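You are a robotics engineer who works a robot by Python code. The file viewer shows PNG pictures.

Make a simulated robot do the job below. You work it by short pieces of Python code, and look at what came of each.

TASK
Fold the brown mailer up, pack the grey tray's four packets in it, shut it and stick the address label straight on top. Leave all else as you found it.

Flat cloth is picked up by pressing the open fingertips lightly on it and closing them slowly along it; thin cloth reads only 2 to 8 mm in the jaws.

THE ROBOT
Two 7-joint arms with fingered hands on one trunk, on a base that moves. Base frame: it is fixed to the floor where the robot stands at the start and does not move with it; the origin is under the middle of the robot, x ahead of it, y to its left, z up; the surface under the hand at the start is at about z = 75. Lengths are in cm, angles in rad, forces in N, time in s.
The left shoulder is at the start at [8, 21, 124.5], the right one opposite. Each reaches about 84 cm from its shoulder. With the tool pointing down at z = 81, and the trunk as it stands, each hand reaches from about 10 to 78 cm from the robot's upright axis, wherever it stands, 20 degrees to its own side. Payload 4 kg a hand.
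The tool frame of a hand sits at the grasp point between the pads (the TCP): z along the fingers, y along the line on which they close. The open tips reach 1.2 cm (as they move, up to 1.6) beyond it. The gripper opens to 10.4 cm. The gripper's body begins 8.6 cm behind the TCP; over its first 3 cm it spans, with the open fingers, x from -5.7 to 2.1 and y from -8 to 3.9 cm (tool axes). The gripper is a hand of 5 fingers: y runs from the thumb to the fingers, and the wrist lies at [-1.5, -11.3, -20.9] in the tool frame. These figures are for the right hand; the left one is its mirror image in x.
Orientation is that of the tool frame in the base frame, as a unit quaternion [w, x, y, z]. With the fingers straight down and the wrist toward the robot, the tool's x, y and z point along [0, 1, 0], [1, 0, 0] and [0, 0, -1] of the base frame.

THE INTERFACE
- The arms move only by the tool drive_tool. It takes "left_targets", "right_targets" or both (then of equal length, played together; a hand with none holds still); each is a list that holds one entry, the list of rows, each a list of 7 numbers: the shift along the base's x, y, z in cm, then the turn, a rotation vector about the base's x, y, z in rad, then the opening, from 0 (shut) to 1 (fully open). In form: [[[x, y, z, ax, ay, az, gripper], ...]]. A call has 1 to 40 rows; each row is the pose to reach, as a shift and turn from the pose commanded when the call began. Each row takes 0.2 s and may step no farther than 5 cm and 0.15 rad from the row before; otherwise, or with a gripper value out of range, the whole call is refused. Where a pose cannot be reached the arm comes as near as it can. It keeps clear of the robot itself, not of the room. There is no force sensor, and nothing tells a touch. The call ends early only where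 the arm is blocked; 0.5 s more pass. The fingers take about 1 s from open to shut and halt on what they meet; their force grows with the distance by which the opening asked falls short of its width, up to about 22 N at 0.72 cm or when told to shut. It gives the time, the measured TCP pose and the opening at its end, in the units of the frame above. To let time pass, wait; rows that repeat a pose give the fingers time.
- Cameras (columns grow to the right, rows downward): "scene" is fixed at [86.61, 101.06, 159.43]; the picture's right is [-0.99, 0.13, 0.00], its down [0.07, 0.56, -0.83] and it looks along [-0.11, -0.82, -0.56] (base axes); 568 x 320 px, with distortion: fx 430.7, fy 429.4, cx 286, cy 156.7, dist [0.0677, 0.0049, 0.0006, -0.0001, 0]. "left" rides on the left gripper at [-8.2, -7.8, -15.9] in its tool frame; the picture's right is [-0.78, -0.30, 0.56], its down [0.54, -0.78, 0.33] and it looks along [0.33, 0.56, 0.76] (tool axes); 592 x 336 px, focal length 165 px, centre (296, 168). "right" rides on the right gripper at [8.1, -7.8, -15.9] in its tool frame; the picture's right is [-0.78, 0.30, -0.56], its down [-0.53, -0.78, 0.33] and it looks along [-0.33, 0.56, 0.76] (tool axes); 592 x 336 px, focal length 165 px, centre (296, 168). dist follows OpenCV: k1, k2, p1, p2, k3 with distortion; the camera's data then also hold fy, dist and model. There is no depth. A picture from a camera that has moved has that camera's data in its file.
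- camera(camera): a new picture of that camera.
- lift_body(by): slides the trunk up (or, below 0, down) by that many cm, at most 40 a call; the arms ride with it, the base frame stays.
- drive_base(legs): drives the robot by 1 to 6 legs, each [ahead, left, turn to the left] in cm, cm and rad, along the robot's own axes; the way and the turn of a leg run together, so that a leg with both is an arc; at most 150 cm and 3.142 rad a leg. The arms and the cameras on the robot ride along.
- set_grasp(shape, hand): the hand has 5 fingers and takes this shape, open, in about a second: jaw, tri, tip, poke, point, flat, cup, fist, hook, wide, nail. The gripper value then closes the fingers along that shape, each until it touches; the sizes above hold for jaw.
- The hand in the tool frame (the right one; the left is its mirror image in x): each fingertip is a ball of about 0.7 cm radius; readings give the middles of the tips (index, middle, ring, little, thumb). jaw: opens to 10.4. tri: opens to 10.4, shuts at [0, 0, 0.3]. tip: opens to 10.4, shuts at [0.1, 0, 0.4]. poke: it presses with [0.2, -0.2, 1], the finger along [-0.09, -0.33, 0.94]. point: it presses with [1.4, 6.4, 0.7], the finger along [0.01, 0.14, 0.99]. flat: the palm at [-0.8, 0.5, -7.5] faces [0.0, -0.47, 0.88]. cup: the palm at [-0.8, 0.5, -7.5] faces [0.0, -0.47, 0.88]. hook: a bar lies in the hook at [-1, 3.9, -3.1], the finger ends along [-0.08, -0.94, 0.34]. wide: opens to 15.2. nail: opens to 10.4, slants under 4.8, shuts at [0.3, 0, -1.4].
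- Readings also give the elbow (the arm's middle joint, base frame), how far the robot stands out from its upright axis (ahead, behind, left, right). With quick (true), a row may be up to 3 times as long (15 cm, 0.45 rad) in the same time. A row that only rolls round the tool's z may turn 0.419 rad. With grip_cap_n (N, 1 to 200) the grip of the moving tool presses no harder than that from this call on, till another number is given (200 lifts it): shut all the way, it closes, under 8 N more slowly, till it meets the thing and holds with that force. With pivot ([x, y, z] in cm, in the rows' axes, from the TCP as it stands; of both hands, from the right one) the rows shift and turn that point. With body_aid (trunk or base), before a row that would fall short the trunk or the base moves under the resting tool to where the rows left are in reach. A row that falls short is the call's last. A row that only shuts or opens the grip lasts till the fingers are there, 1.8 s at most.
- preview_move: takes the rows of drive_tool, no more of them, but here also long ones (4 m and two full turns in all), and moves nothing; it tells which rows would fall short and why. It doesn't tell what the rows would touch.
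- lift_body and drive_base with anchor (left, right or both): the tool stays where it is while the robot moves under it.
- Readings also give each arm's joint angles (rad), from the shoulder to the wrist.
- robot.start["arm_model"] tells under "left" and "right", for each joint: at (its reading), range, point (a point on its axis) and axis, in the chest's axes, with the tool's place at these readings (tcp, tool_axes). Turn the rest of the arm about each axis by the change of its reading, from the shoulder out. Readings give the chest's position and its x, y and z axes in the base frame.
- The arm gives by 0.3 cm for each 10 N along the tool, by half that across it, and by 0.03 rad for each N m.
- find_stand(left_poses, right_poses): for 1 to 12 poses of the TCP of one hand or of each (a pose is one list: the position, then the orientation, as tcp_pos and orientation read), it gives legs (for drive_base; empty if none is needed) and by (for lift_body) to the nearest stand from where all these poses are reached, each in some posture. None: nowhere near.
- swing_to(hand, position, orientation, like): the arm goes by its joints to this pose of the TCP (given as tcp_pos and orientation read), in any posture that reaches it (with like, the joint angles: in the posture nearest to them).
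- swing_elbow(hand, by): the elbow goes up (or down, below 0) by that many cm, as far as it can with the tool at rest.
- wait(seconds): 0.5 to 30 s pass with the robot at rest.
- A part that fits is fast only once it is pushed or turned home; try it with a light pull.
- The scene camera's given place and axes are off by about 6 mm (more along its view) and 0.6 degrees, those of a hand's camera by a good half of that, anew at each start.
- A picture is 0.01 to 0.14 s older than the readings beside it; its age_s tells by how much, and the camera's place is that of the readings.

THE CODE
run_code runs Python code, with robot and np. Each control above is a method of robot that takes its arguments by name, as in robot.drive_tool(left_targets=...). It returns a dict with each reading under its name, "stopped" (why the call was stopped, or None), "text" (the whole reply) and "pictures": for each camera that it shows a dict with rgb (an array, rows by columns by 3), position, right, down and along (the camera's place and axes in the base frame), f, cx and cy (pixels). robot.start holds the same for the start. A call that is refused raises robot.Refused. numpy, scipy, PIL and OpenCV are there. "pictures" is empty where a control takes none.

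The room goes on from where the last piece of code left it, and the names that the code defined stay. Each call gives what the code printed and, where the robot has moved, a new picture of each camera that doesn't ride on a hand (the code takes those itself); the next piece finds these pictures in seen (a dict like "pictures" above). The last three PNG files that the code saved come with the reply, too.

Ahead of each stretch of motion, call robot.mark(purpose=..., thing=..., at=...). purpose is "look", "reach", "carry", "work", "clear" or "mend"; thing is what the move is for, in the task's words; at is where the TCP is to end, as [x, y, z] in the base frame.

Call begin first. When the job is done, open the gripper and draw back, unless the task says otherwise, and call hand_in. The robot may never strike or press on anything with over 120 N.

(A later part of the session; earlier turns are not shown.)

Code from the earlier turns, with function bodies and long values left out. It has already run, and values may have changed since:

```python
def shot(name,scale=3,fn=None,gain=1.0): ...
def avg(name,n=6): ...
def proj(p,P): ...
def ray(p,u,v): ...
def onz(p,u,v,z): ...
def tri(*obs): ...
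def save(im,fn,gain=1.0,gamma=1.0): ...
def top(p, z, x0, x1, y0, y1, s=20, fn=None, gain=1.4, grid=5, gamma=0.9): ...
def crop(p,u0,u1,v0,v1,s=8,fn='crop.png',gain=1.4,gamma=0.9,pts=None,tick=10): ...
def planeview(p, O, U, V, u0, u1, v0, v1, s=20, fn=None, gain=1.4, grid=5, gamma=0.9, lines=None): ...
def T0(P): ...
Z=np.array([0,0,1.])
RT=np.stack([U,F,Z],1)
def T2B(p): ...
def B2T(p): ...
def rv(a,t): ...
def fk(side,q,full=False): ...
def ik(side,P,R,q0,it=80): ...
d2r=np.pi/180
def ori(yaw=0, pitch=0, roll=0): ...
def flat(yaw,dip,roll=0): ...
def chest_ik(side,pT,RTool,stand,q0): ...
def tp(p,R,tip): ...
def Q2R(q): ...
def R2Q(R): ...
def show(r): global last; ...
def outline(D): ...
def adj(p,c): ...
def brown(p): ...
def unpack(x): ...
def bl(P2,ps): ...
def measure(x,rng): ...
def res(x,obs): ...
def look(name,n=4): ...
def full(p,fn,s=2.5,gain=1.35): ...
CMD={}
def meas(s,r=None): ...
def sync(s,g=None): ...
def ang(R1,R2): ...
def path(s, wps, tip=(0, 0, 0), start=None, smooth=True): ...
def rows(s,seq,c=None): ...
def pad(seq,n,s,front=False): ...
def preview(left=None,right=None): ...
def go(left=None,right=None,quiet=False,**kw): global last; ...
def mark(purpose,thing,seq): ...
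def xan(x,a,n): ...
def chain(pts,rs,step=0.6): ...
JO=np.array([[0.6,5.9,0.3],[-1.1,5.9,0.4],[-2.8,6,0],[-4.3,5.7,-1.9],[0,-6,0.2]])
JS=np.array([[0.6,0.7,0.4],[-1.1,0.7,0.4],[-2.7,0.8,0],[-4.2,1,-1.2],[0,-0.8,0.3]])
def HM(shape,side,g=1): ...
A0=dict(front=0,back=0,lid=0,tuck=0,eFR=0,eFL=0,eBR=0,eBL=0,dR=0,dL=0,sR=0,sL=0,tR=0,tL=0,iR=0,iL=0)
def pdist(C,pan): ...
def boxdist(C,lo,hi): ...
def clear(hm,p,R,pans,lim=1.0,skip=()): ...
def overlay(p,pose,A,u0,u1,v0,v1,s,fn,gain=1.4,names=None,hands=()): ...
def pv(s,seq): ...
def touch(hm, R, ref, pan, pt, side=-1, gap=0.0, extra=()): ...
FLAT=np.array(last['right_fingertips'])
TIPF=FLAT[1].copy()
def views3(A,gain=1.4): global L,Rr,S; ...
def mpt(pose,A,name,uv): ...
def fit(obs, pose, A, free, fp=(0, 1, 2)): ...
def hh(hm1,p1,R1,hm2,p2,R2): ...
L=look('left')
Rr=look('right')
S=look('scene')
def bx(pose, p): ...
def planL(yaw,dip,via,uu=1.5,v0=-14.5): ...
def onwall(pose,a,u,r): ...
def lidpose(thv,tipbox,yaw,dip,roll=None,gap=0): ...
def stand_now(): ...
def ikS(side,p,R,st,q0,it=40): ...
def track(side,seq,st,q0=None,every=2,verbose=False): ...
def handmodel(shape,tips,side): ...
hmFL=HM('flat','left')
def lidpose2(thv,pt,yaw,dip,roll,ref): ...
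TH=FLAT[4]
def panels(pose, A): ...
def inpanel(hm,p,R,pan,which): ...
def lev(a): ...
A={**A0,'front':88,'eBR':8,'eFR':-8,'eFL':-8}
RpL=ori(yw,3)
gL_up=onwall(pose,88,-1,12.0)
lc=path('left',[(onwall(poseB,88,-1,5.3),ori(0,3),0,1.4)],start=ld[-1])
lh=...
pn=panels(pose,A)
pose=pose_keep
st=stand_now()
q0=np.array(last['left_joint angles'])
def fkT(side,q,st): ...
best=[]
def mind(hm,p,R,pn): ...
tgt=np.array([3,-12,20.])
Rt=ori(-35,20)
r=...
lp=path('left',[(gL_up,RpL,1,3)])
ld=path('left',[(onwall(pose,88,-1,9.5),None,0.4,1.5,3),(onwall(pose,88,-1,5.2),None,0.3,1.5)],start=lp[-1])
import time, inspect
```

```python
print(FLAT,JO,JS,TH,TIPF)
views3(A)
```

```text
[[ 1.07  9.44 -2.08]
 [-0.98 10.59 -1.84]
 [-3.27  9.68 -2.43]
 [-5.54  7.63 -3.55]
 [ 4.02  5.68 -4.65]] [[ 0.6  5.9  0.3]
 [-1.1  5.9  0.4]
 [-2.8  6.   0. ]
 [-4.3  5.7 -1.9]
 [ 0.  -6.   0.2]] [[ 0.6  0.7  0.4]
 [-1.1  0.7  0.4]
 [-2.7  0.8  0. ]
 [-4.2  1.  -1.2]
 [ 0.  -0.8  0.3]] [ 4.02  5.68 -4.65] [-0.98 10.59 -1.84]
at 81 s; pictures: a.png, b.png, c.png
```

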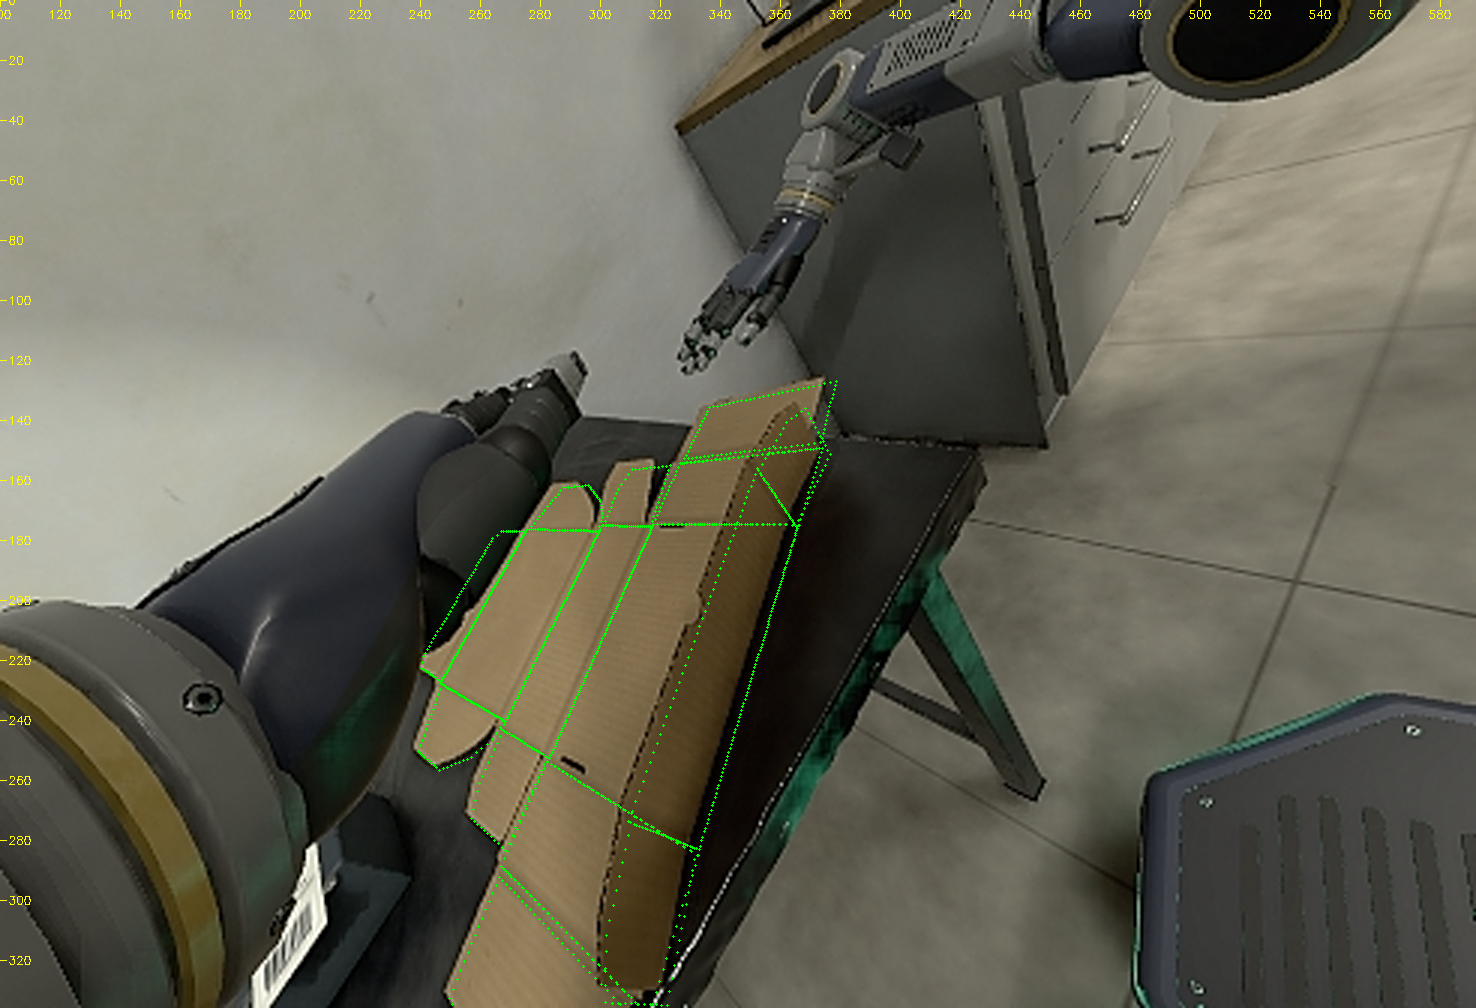

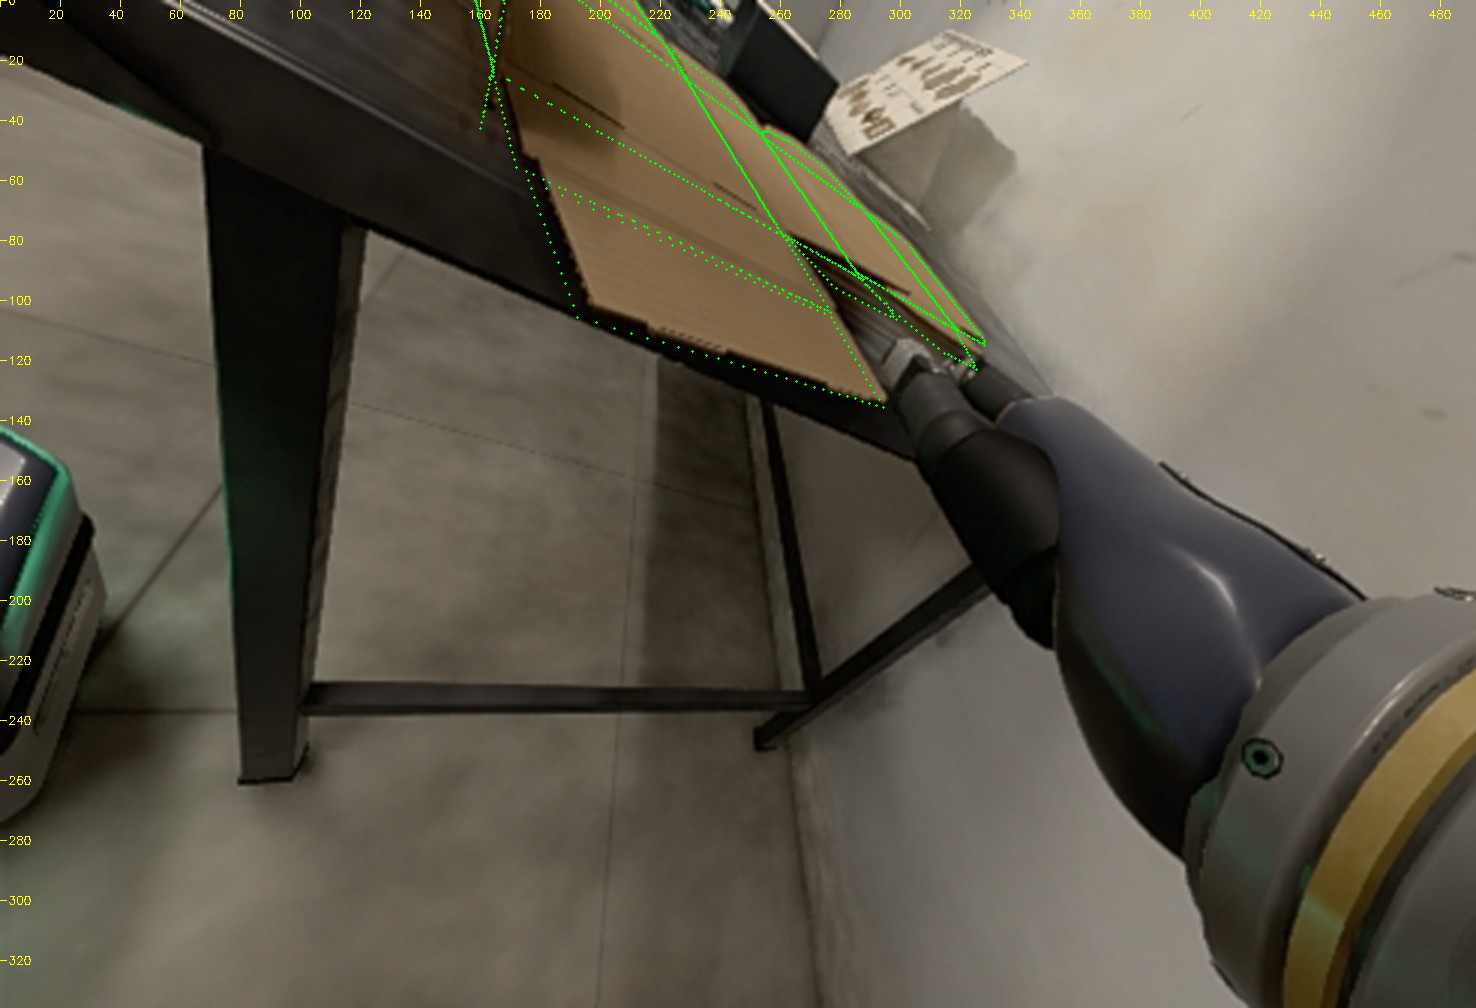

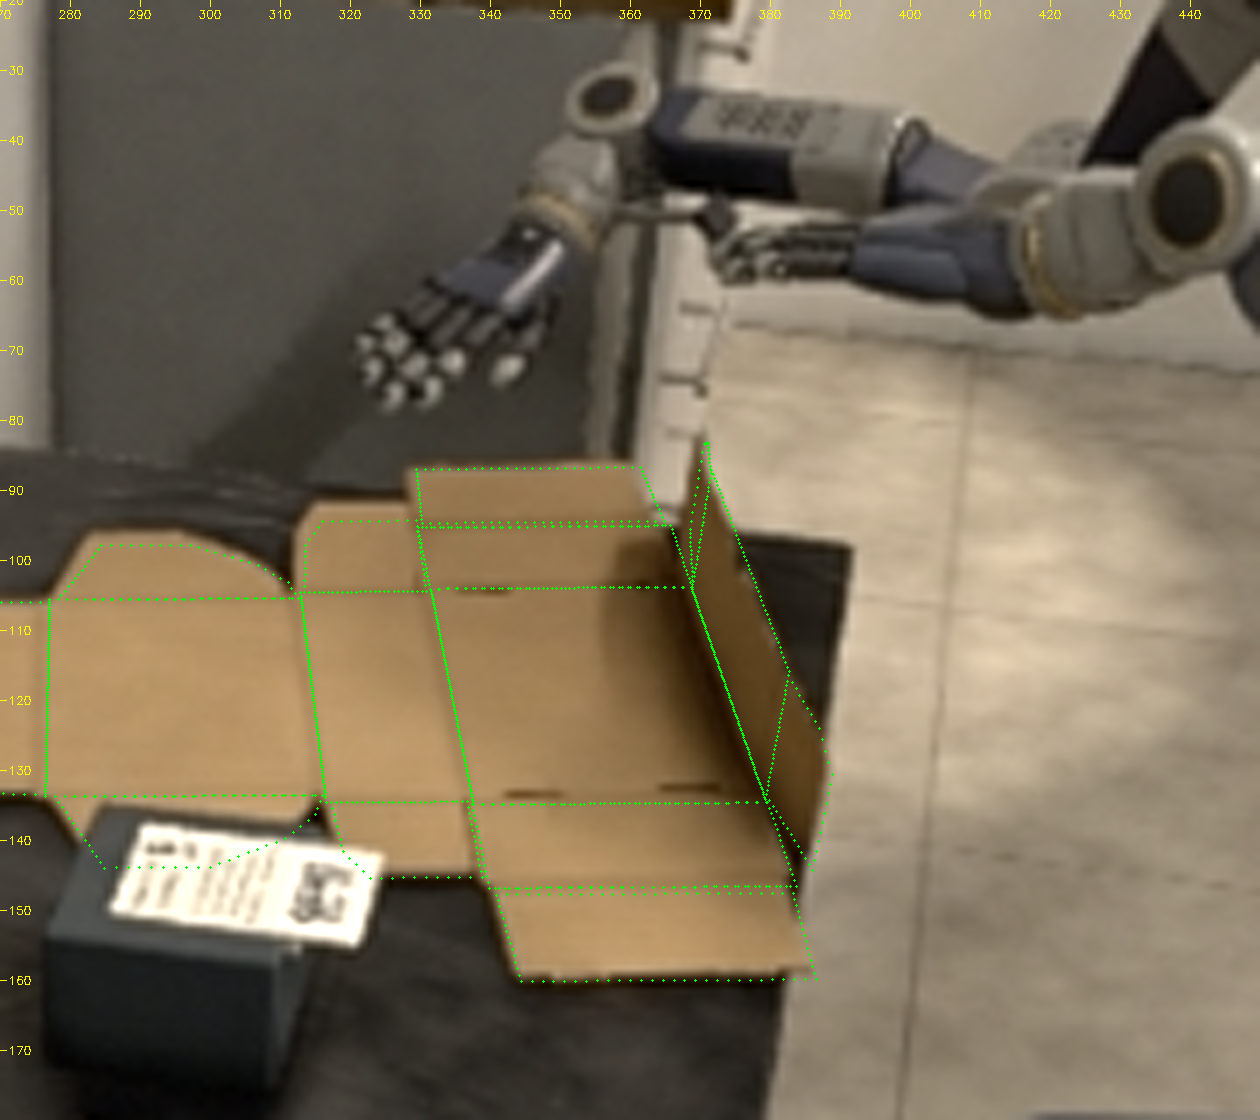

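```python
print(pv('left',lp))
mark('reach','brown mailer',ld)
r=go(lp,quiet=True)
r=robot.set_grasp(shape='jaw',hand='left');show(r)
print(meas('left')[0]-CMD['left'][0])
views3(A)
```

```text
every row is in reach
stopped: None t 83.5
left [ 5.16 -6.94 12.07] y [-0.27  0.96  0.05] z [-0.02  0.05 -1.  ] w 9.99 q [ 0.48  0.8  -1.44  2.1   0.18 -1.85  1.19] elb [-18. -28.  18.]
right [39.9  13.22 -1.8 ] y [-0.85  0.37  0.38] z [-0.35  0.15 -0.93] w 0.02 q [ 0.82  0.62 -0.32  0.9   1.23 -1.48 -1.61] elb [ 47. -21.  14.]
[ 0.10528128 -0.04939582  0.07731008]
at 83 s; pictures: scene, a.png, b.png, c.png
```

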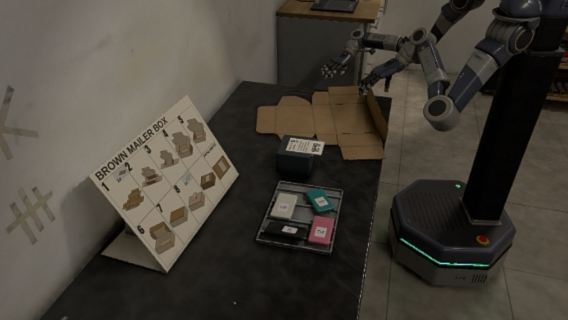

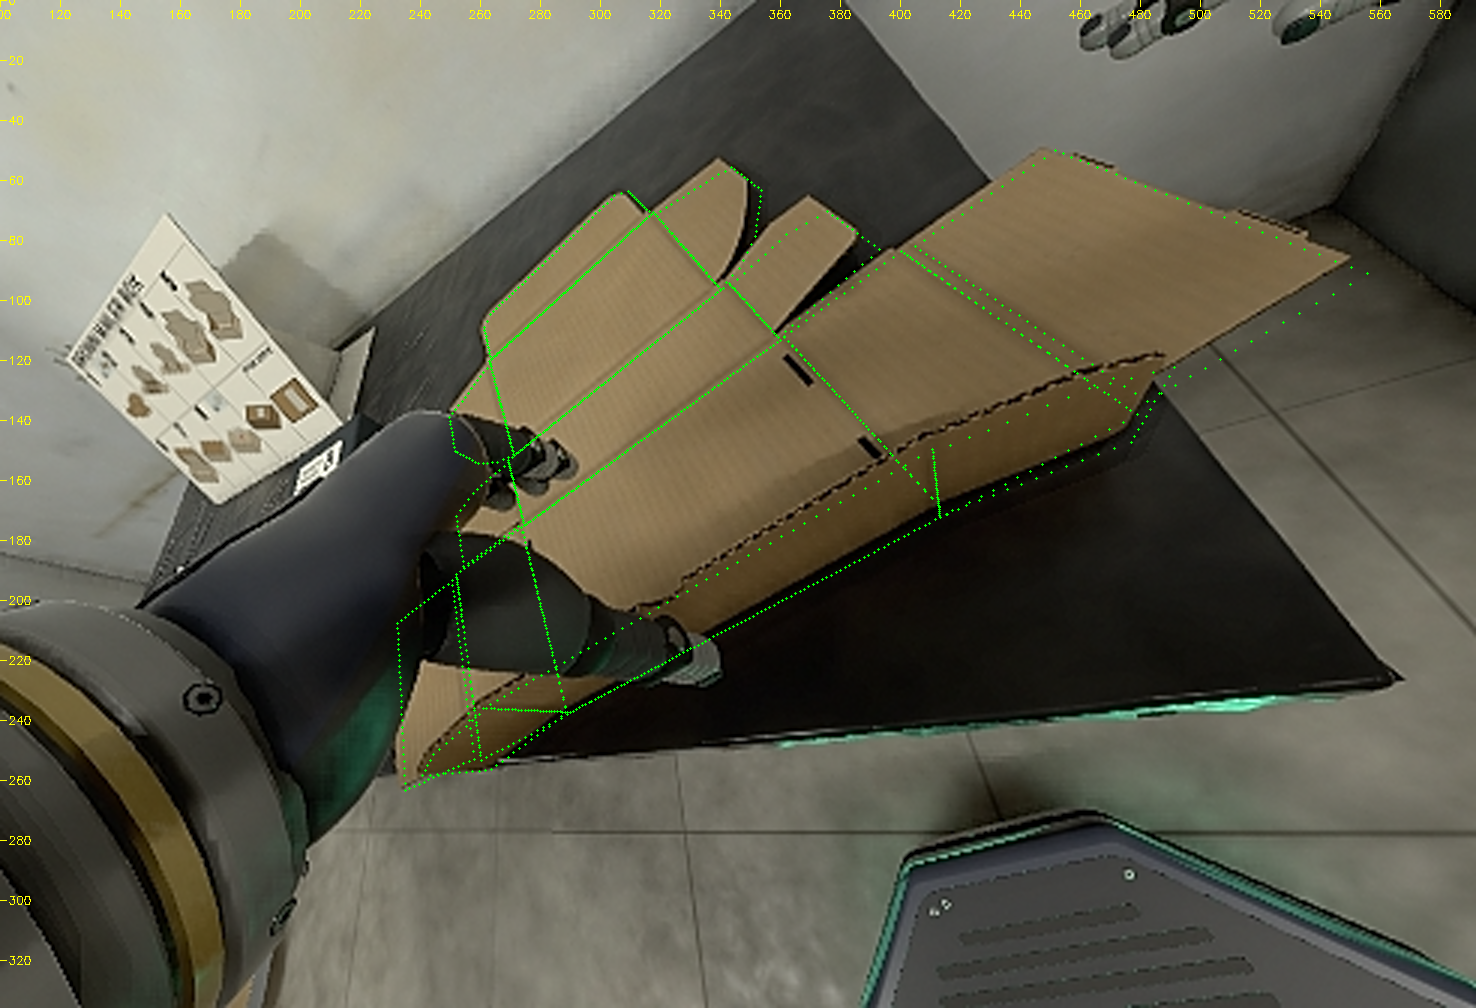

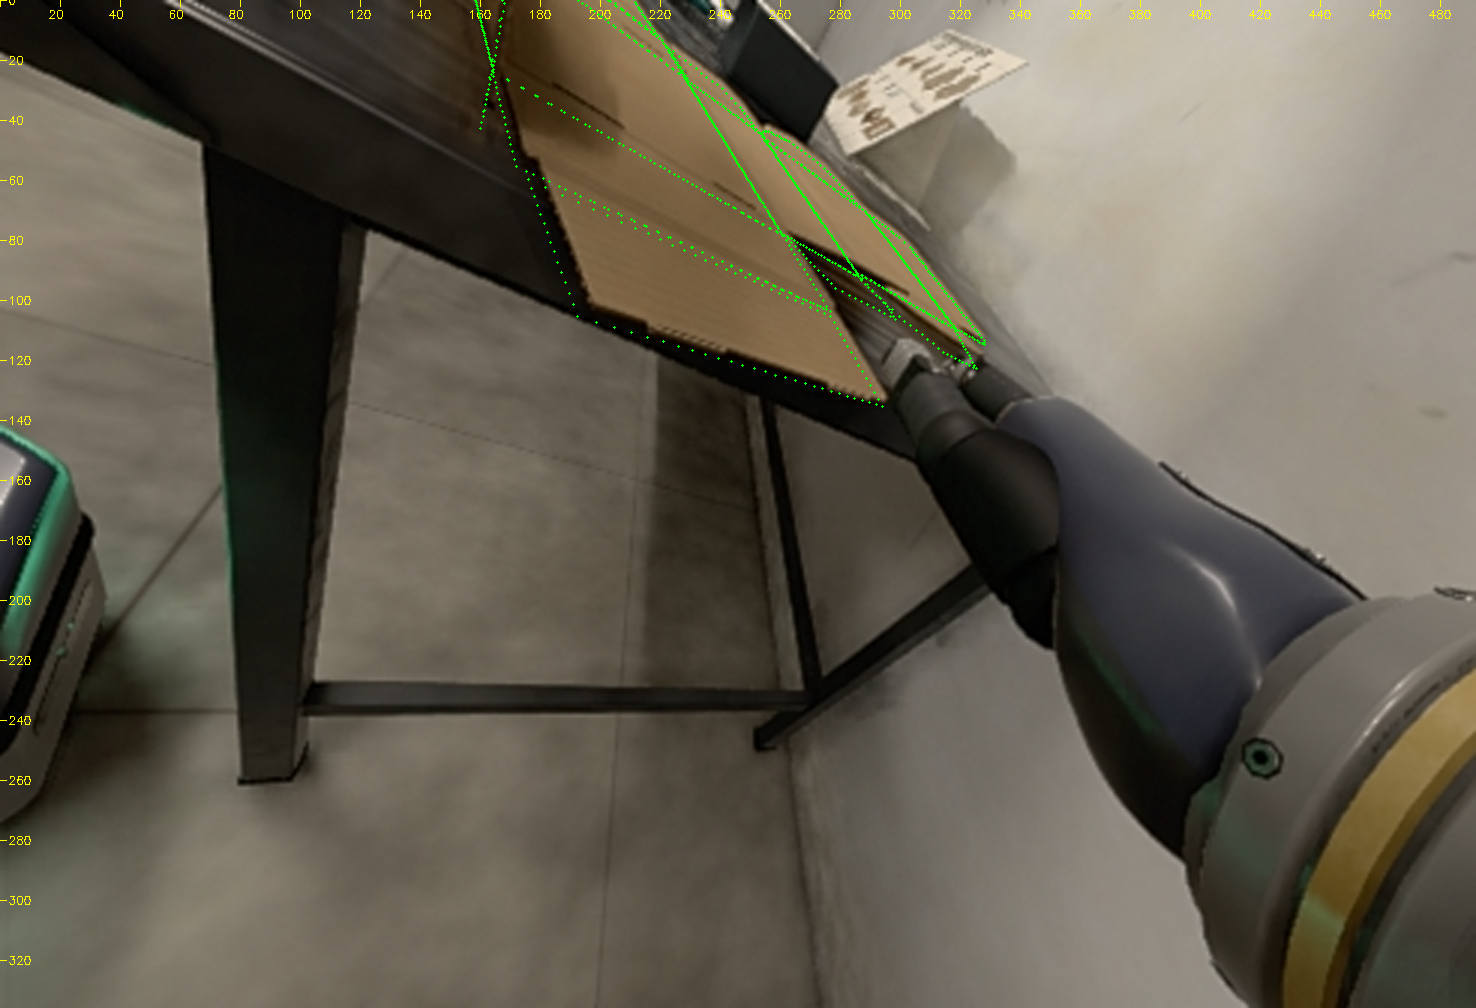

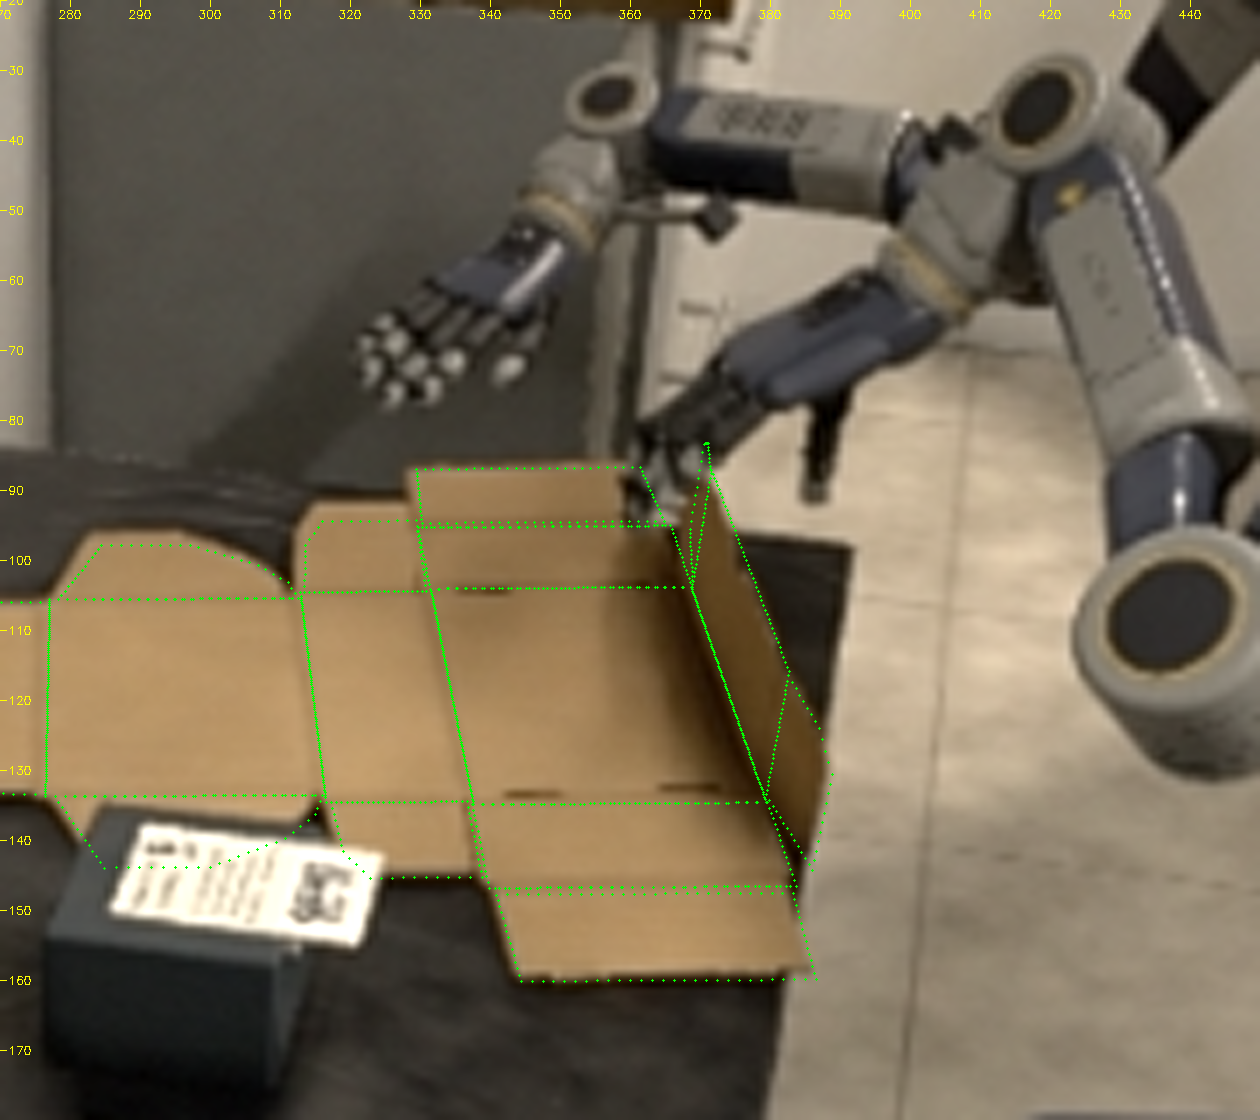

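```python
c3=lambda x,y,u0=100,v0=0,s=3:(u0+x/s,v0+y/s)
obs=[(L,'base',(11.47,4.05),c3(798,370)),(L,'base',(11.47,-4.05),c3(871,447)),(L,'iR',(28.28,7.1),c3(1043,148)),(L,'iR',(28.28,-7.1),c3(1349,258)),
(L,'lid',(11.05,30.3),c3(650,214)),(L,'front',(1.6,-15.43),c3(685,580)),(L,'eFR',(19.1,-8),c3(1126,428)),(L,'eBR',(19.1,8),c3(857,232))]
A={**A0,**A}
p1,A1=fit(obs,pose,A,['front','eFR','eBR','sR'])
overlay(L,p1,A1,200,560,40,280,4,'a.png')
```

```text
pose [ 3.69  1.82 15.8   0.  ] {'front': np.float64(87.0), 'eFR': np.float64(-9.9), 'eBR': np.float64(21.5), 'sR': np.float64(0.7)} res [ 0.1 -0.2  2.3  3.6 -0.4 -1.5 -1.2  0.4 -0.4 -1.   3.2 -1.8 -2.1  1.9
  0.8 -0.9]
at 83 s; pictures: a.png
```

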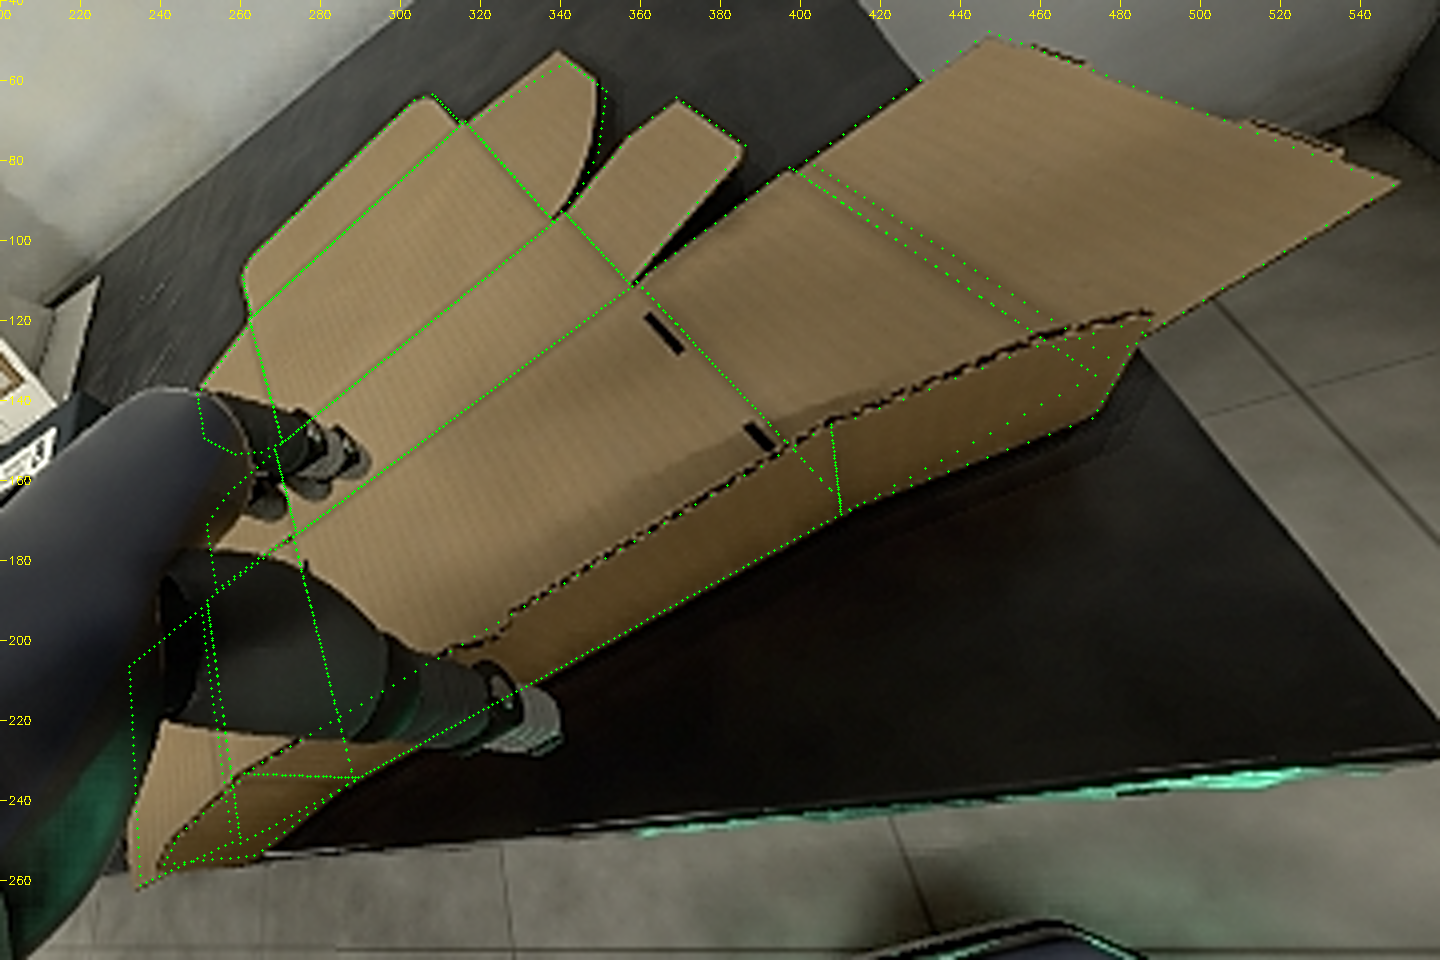

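```python
pose=[3.72,1.65,15.7,0];A={**A0,'front':87,'eFR':-10,'eFL':-8,'eBR':21,'dR':6}
Rb=rv(Z,pose[2]*d2r);RpL=Rb@ori(0,3)
g0=onwall(pose,87,-1,5.2)
ld=path('left',[(g0+[0,0,2.5],RpL,0.55,1.6),(g0,RpL,0.3,1.0)])
poseB=[13.3,-3,0,0]
RB_=rv(Z,-1.5*d2r)@ori(0,3);g1=onwall(poseB,87,-1,5.2)+[0,0,.1]
lc=path('left',[(g1,RB_,0,1.5)],start=[g0,RpL,0])
print(pv('left',ld+lc))
mark('reach','brown mailer',ld)
r=go(ld+[[g0,RpL,0.]],quiet=True);print(r['left_gripper_width'])
mark('carry','brown mailer',lc)
r=go(lc)
pose=[13.3,-3,0,0];views3(A)
```

```text
every row is in reach
0.0
stopped: None t 88.7
left [ 12.43 -10.95   5.26] y [0.02 1.   0.05] z [ 0.    0.05 -1.  ] w 0.0 q [ 0.52  0.67 -1.77  2.07  0.02 -1.59  1.17] elb [-17. -30.  16.]
right [39.91 13.23 -1.81] y [-0.85  0.37  0.38] z [-0.35  0.15 -0.93] w 0.02 q [ 0.82  0.62 -0.32  0.9   1.23 -1.47 -1.61] elb [ 48. -21.  14.]
left err [ 0.13  0.02 -0.03] 0.003 tips [[-0.43, 0.52, 0.62], [1.0, 0.31, 0.2], [2.66, 0.09, -0.09], [4.16, 0.07, -1.3], [-0.18, -0.81, 0.19]]
right err [-0.13 -0.16 -0.12] 0.009 tips [[1.2, 9.61, -2.39], [-1.1, 10.34, -1.54], [-3.31, 9.86, -2.43], [-5.47, 7.64, -3.6], [3.97, 5.63, -4.72]]
at 89 s; pictures: scene, a.png, b.png, c.png
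```

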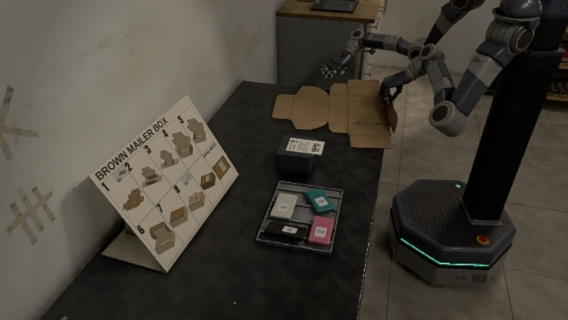

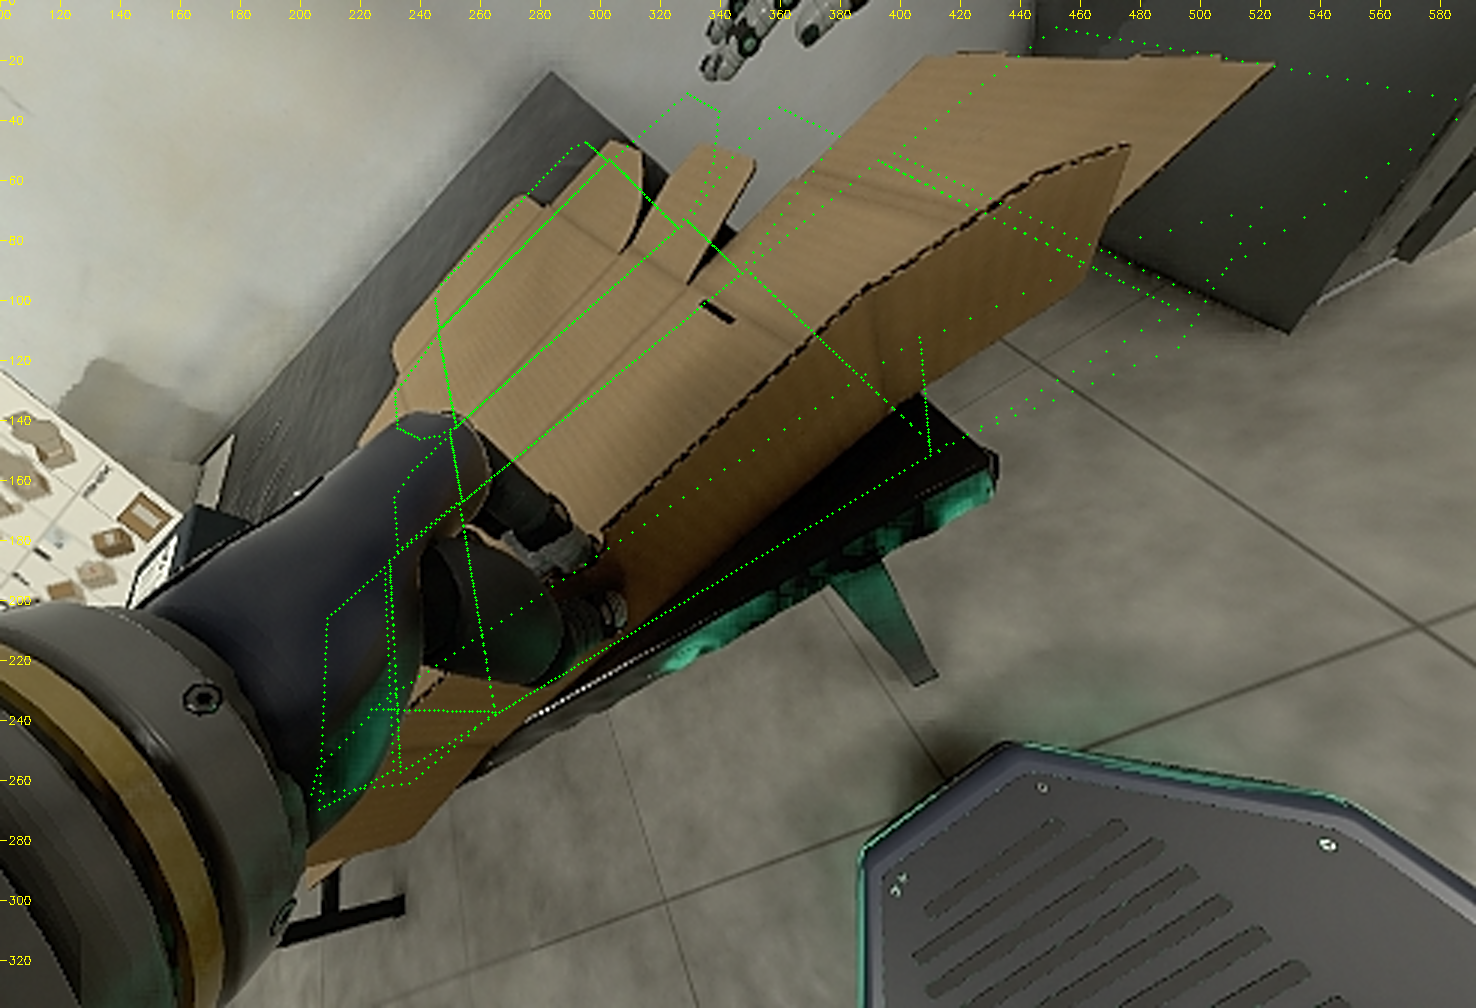

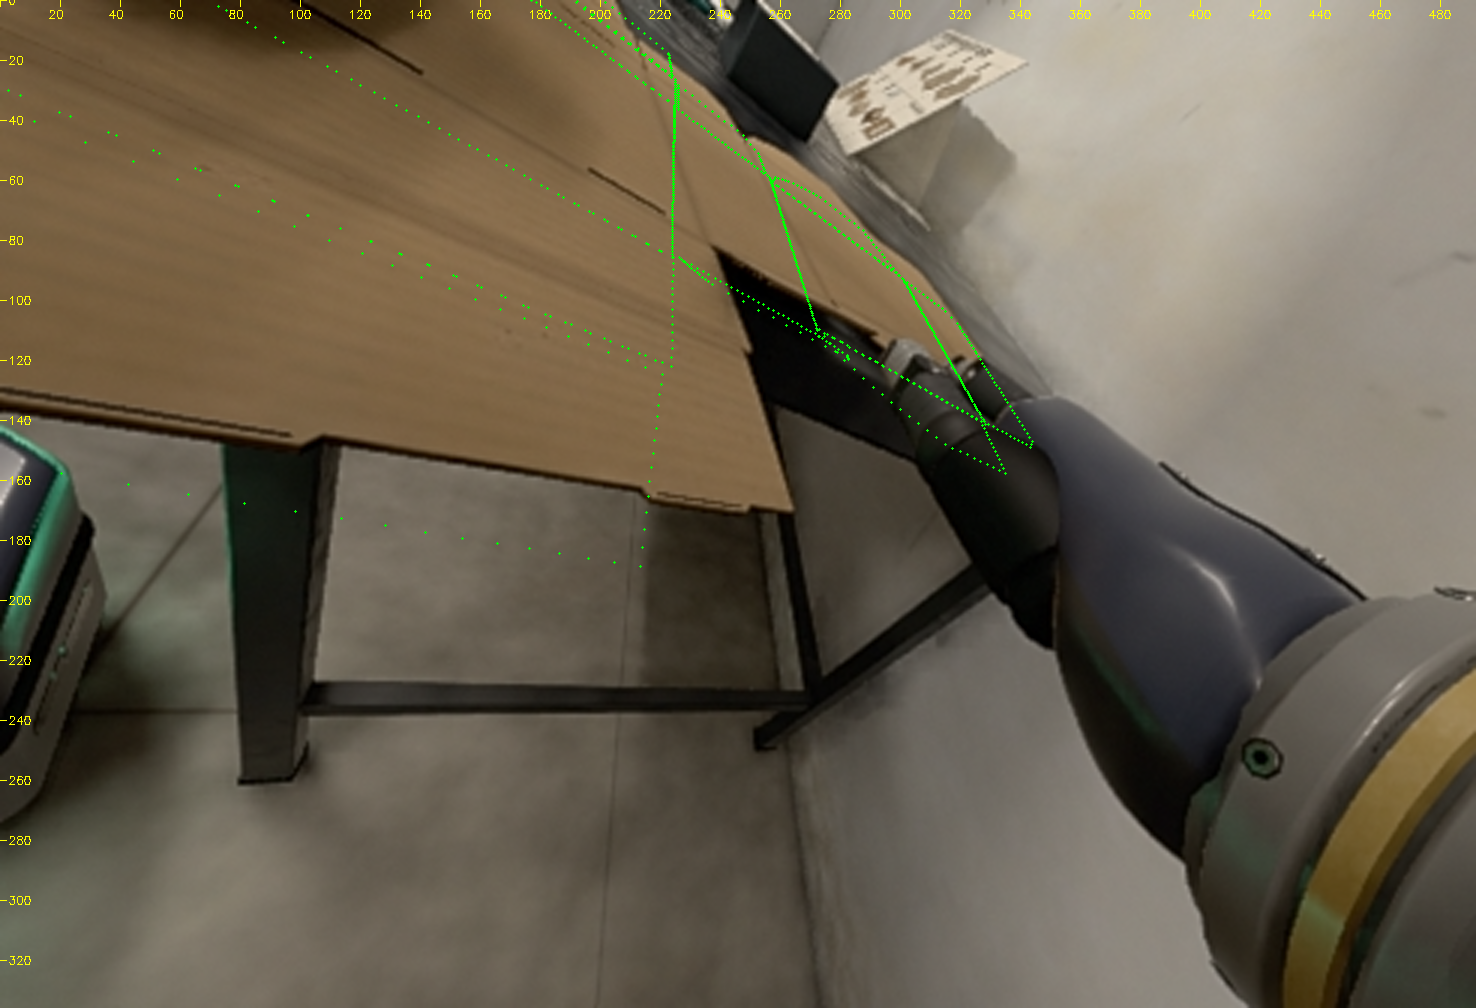

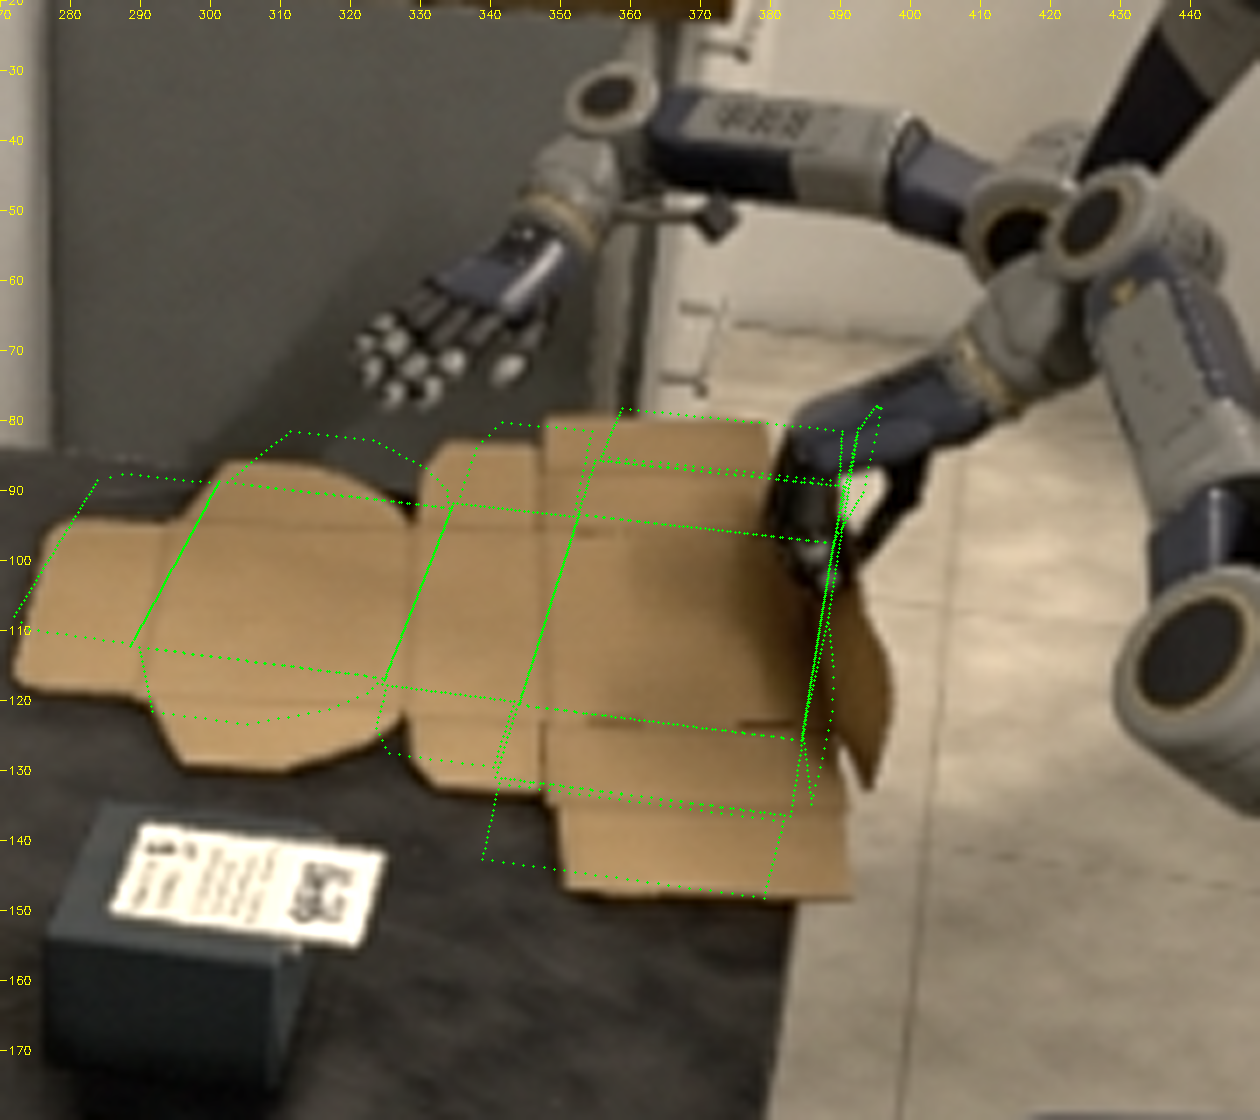

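```python
cS=lambda x,y:(270+x/7,20+y/7)
obs=[(L,'base',(11.47,4.05),c3(717,312)),(L,'iR',(28.28,7.1),c3(921,57)),(L,'iR',(28.28,-7.1),c3(1276,64)),(L,'lid',(11.05,30.3),c3(548,208)),(L,'front',(11.8,-15.43),c3(868,289)),
(L,'eBR',(19.1,8),c3(755,160)),(S,'iL',(-28.28,7.1),cS(566,888)),(S,'iL',(-28.28,-7.1),cS(853,898)),(S,'base',(-11.47,4.05),cS(615,722)),(Rr,'base',(11.47,4.05),c3(627,191,0)),(Rr,'iR',(28.28,7.1),c3(795,513,0))]
p1,A1=fit(obs,[11,-3,12,0],A,['front','eBR','sR'])
overlay(L,p1,A1,200,560,0,300,4,'a.png');overlay(S,p1,A1,270,450,20,180,7,'c.png',1.8)
```

```text
pose [12.14 -3.15  9.98  0.  ] {'front': np.float64(89.6), 'eBR': np.float64(23.8), 'sR': np.float64(1.0)} res [ 1.6  2.   1.6 -0.8  0.8  2.   0.5  0.9 -0.9  1.9  0.4 -0.5  1.7  0.8
  1.8  1.3  1.1  0.8  0.8  5.   2.1 -0.1]
at 89 s; pictures: a.png, c.png
```

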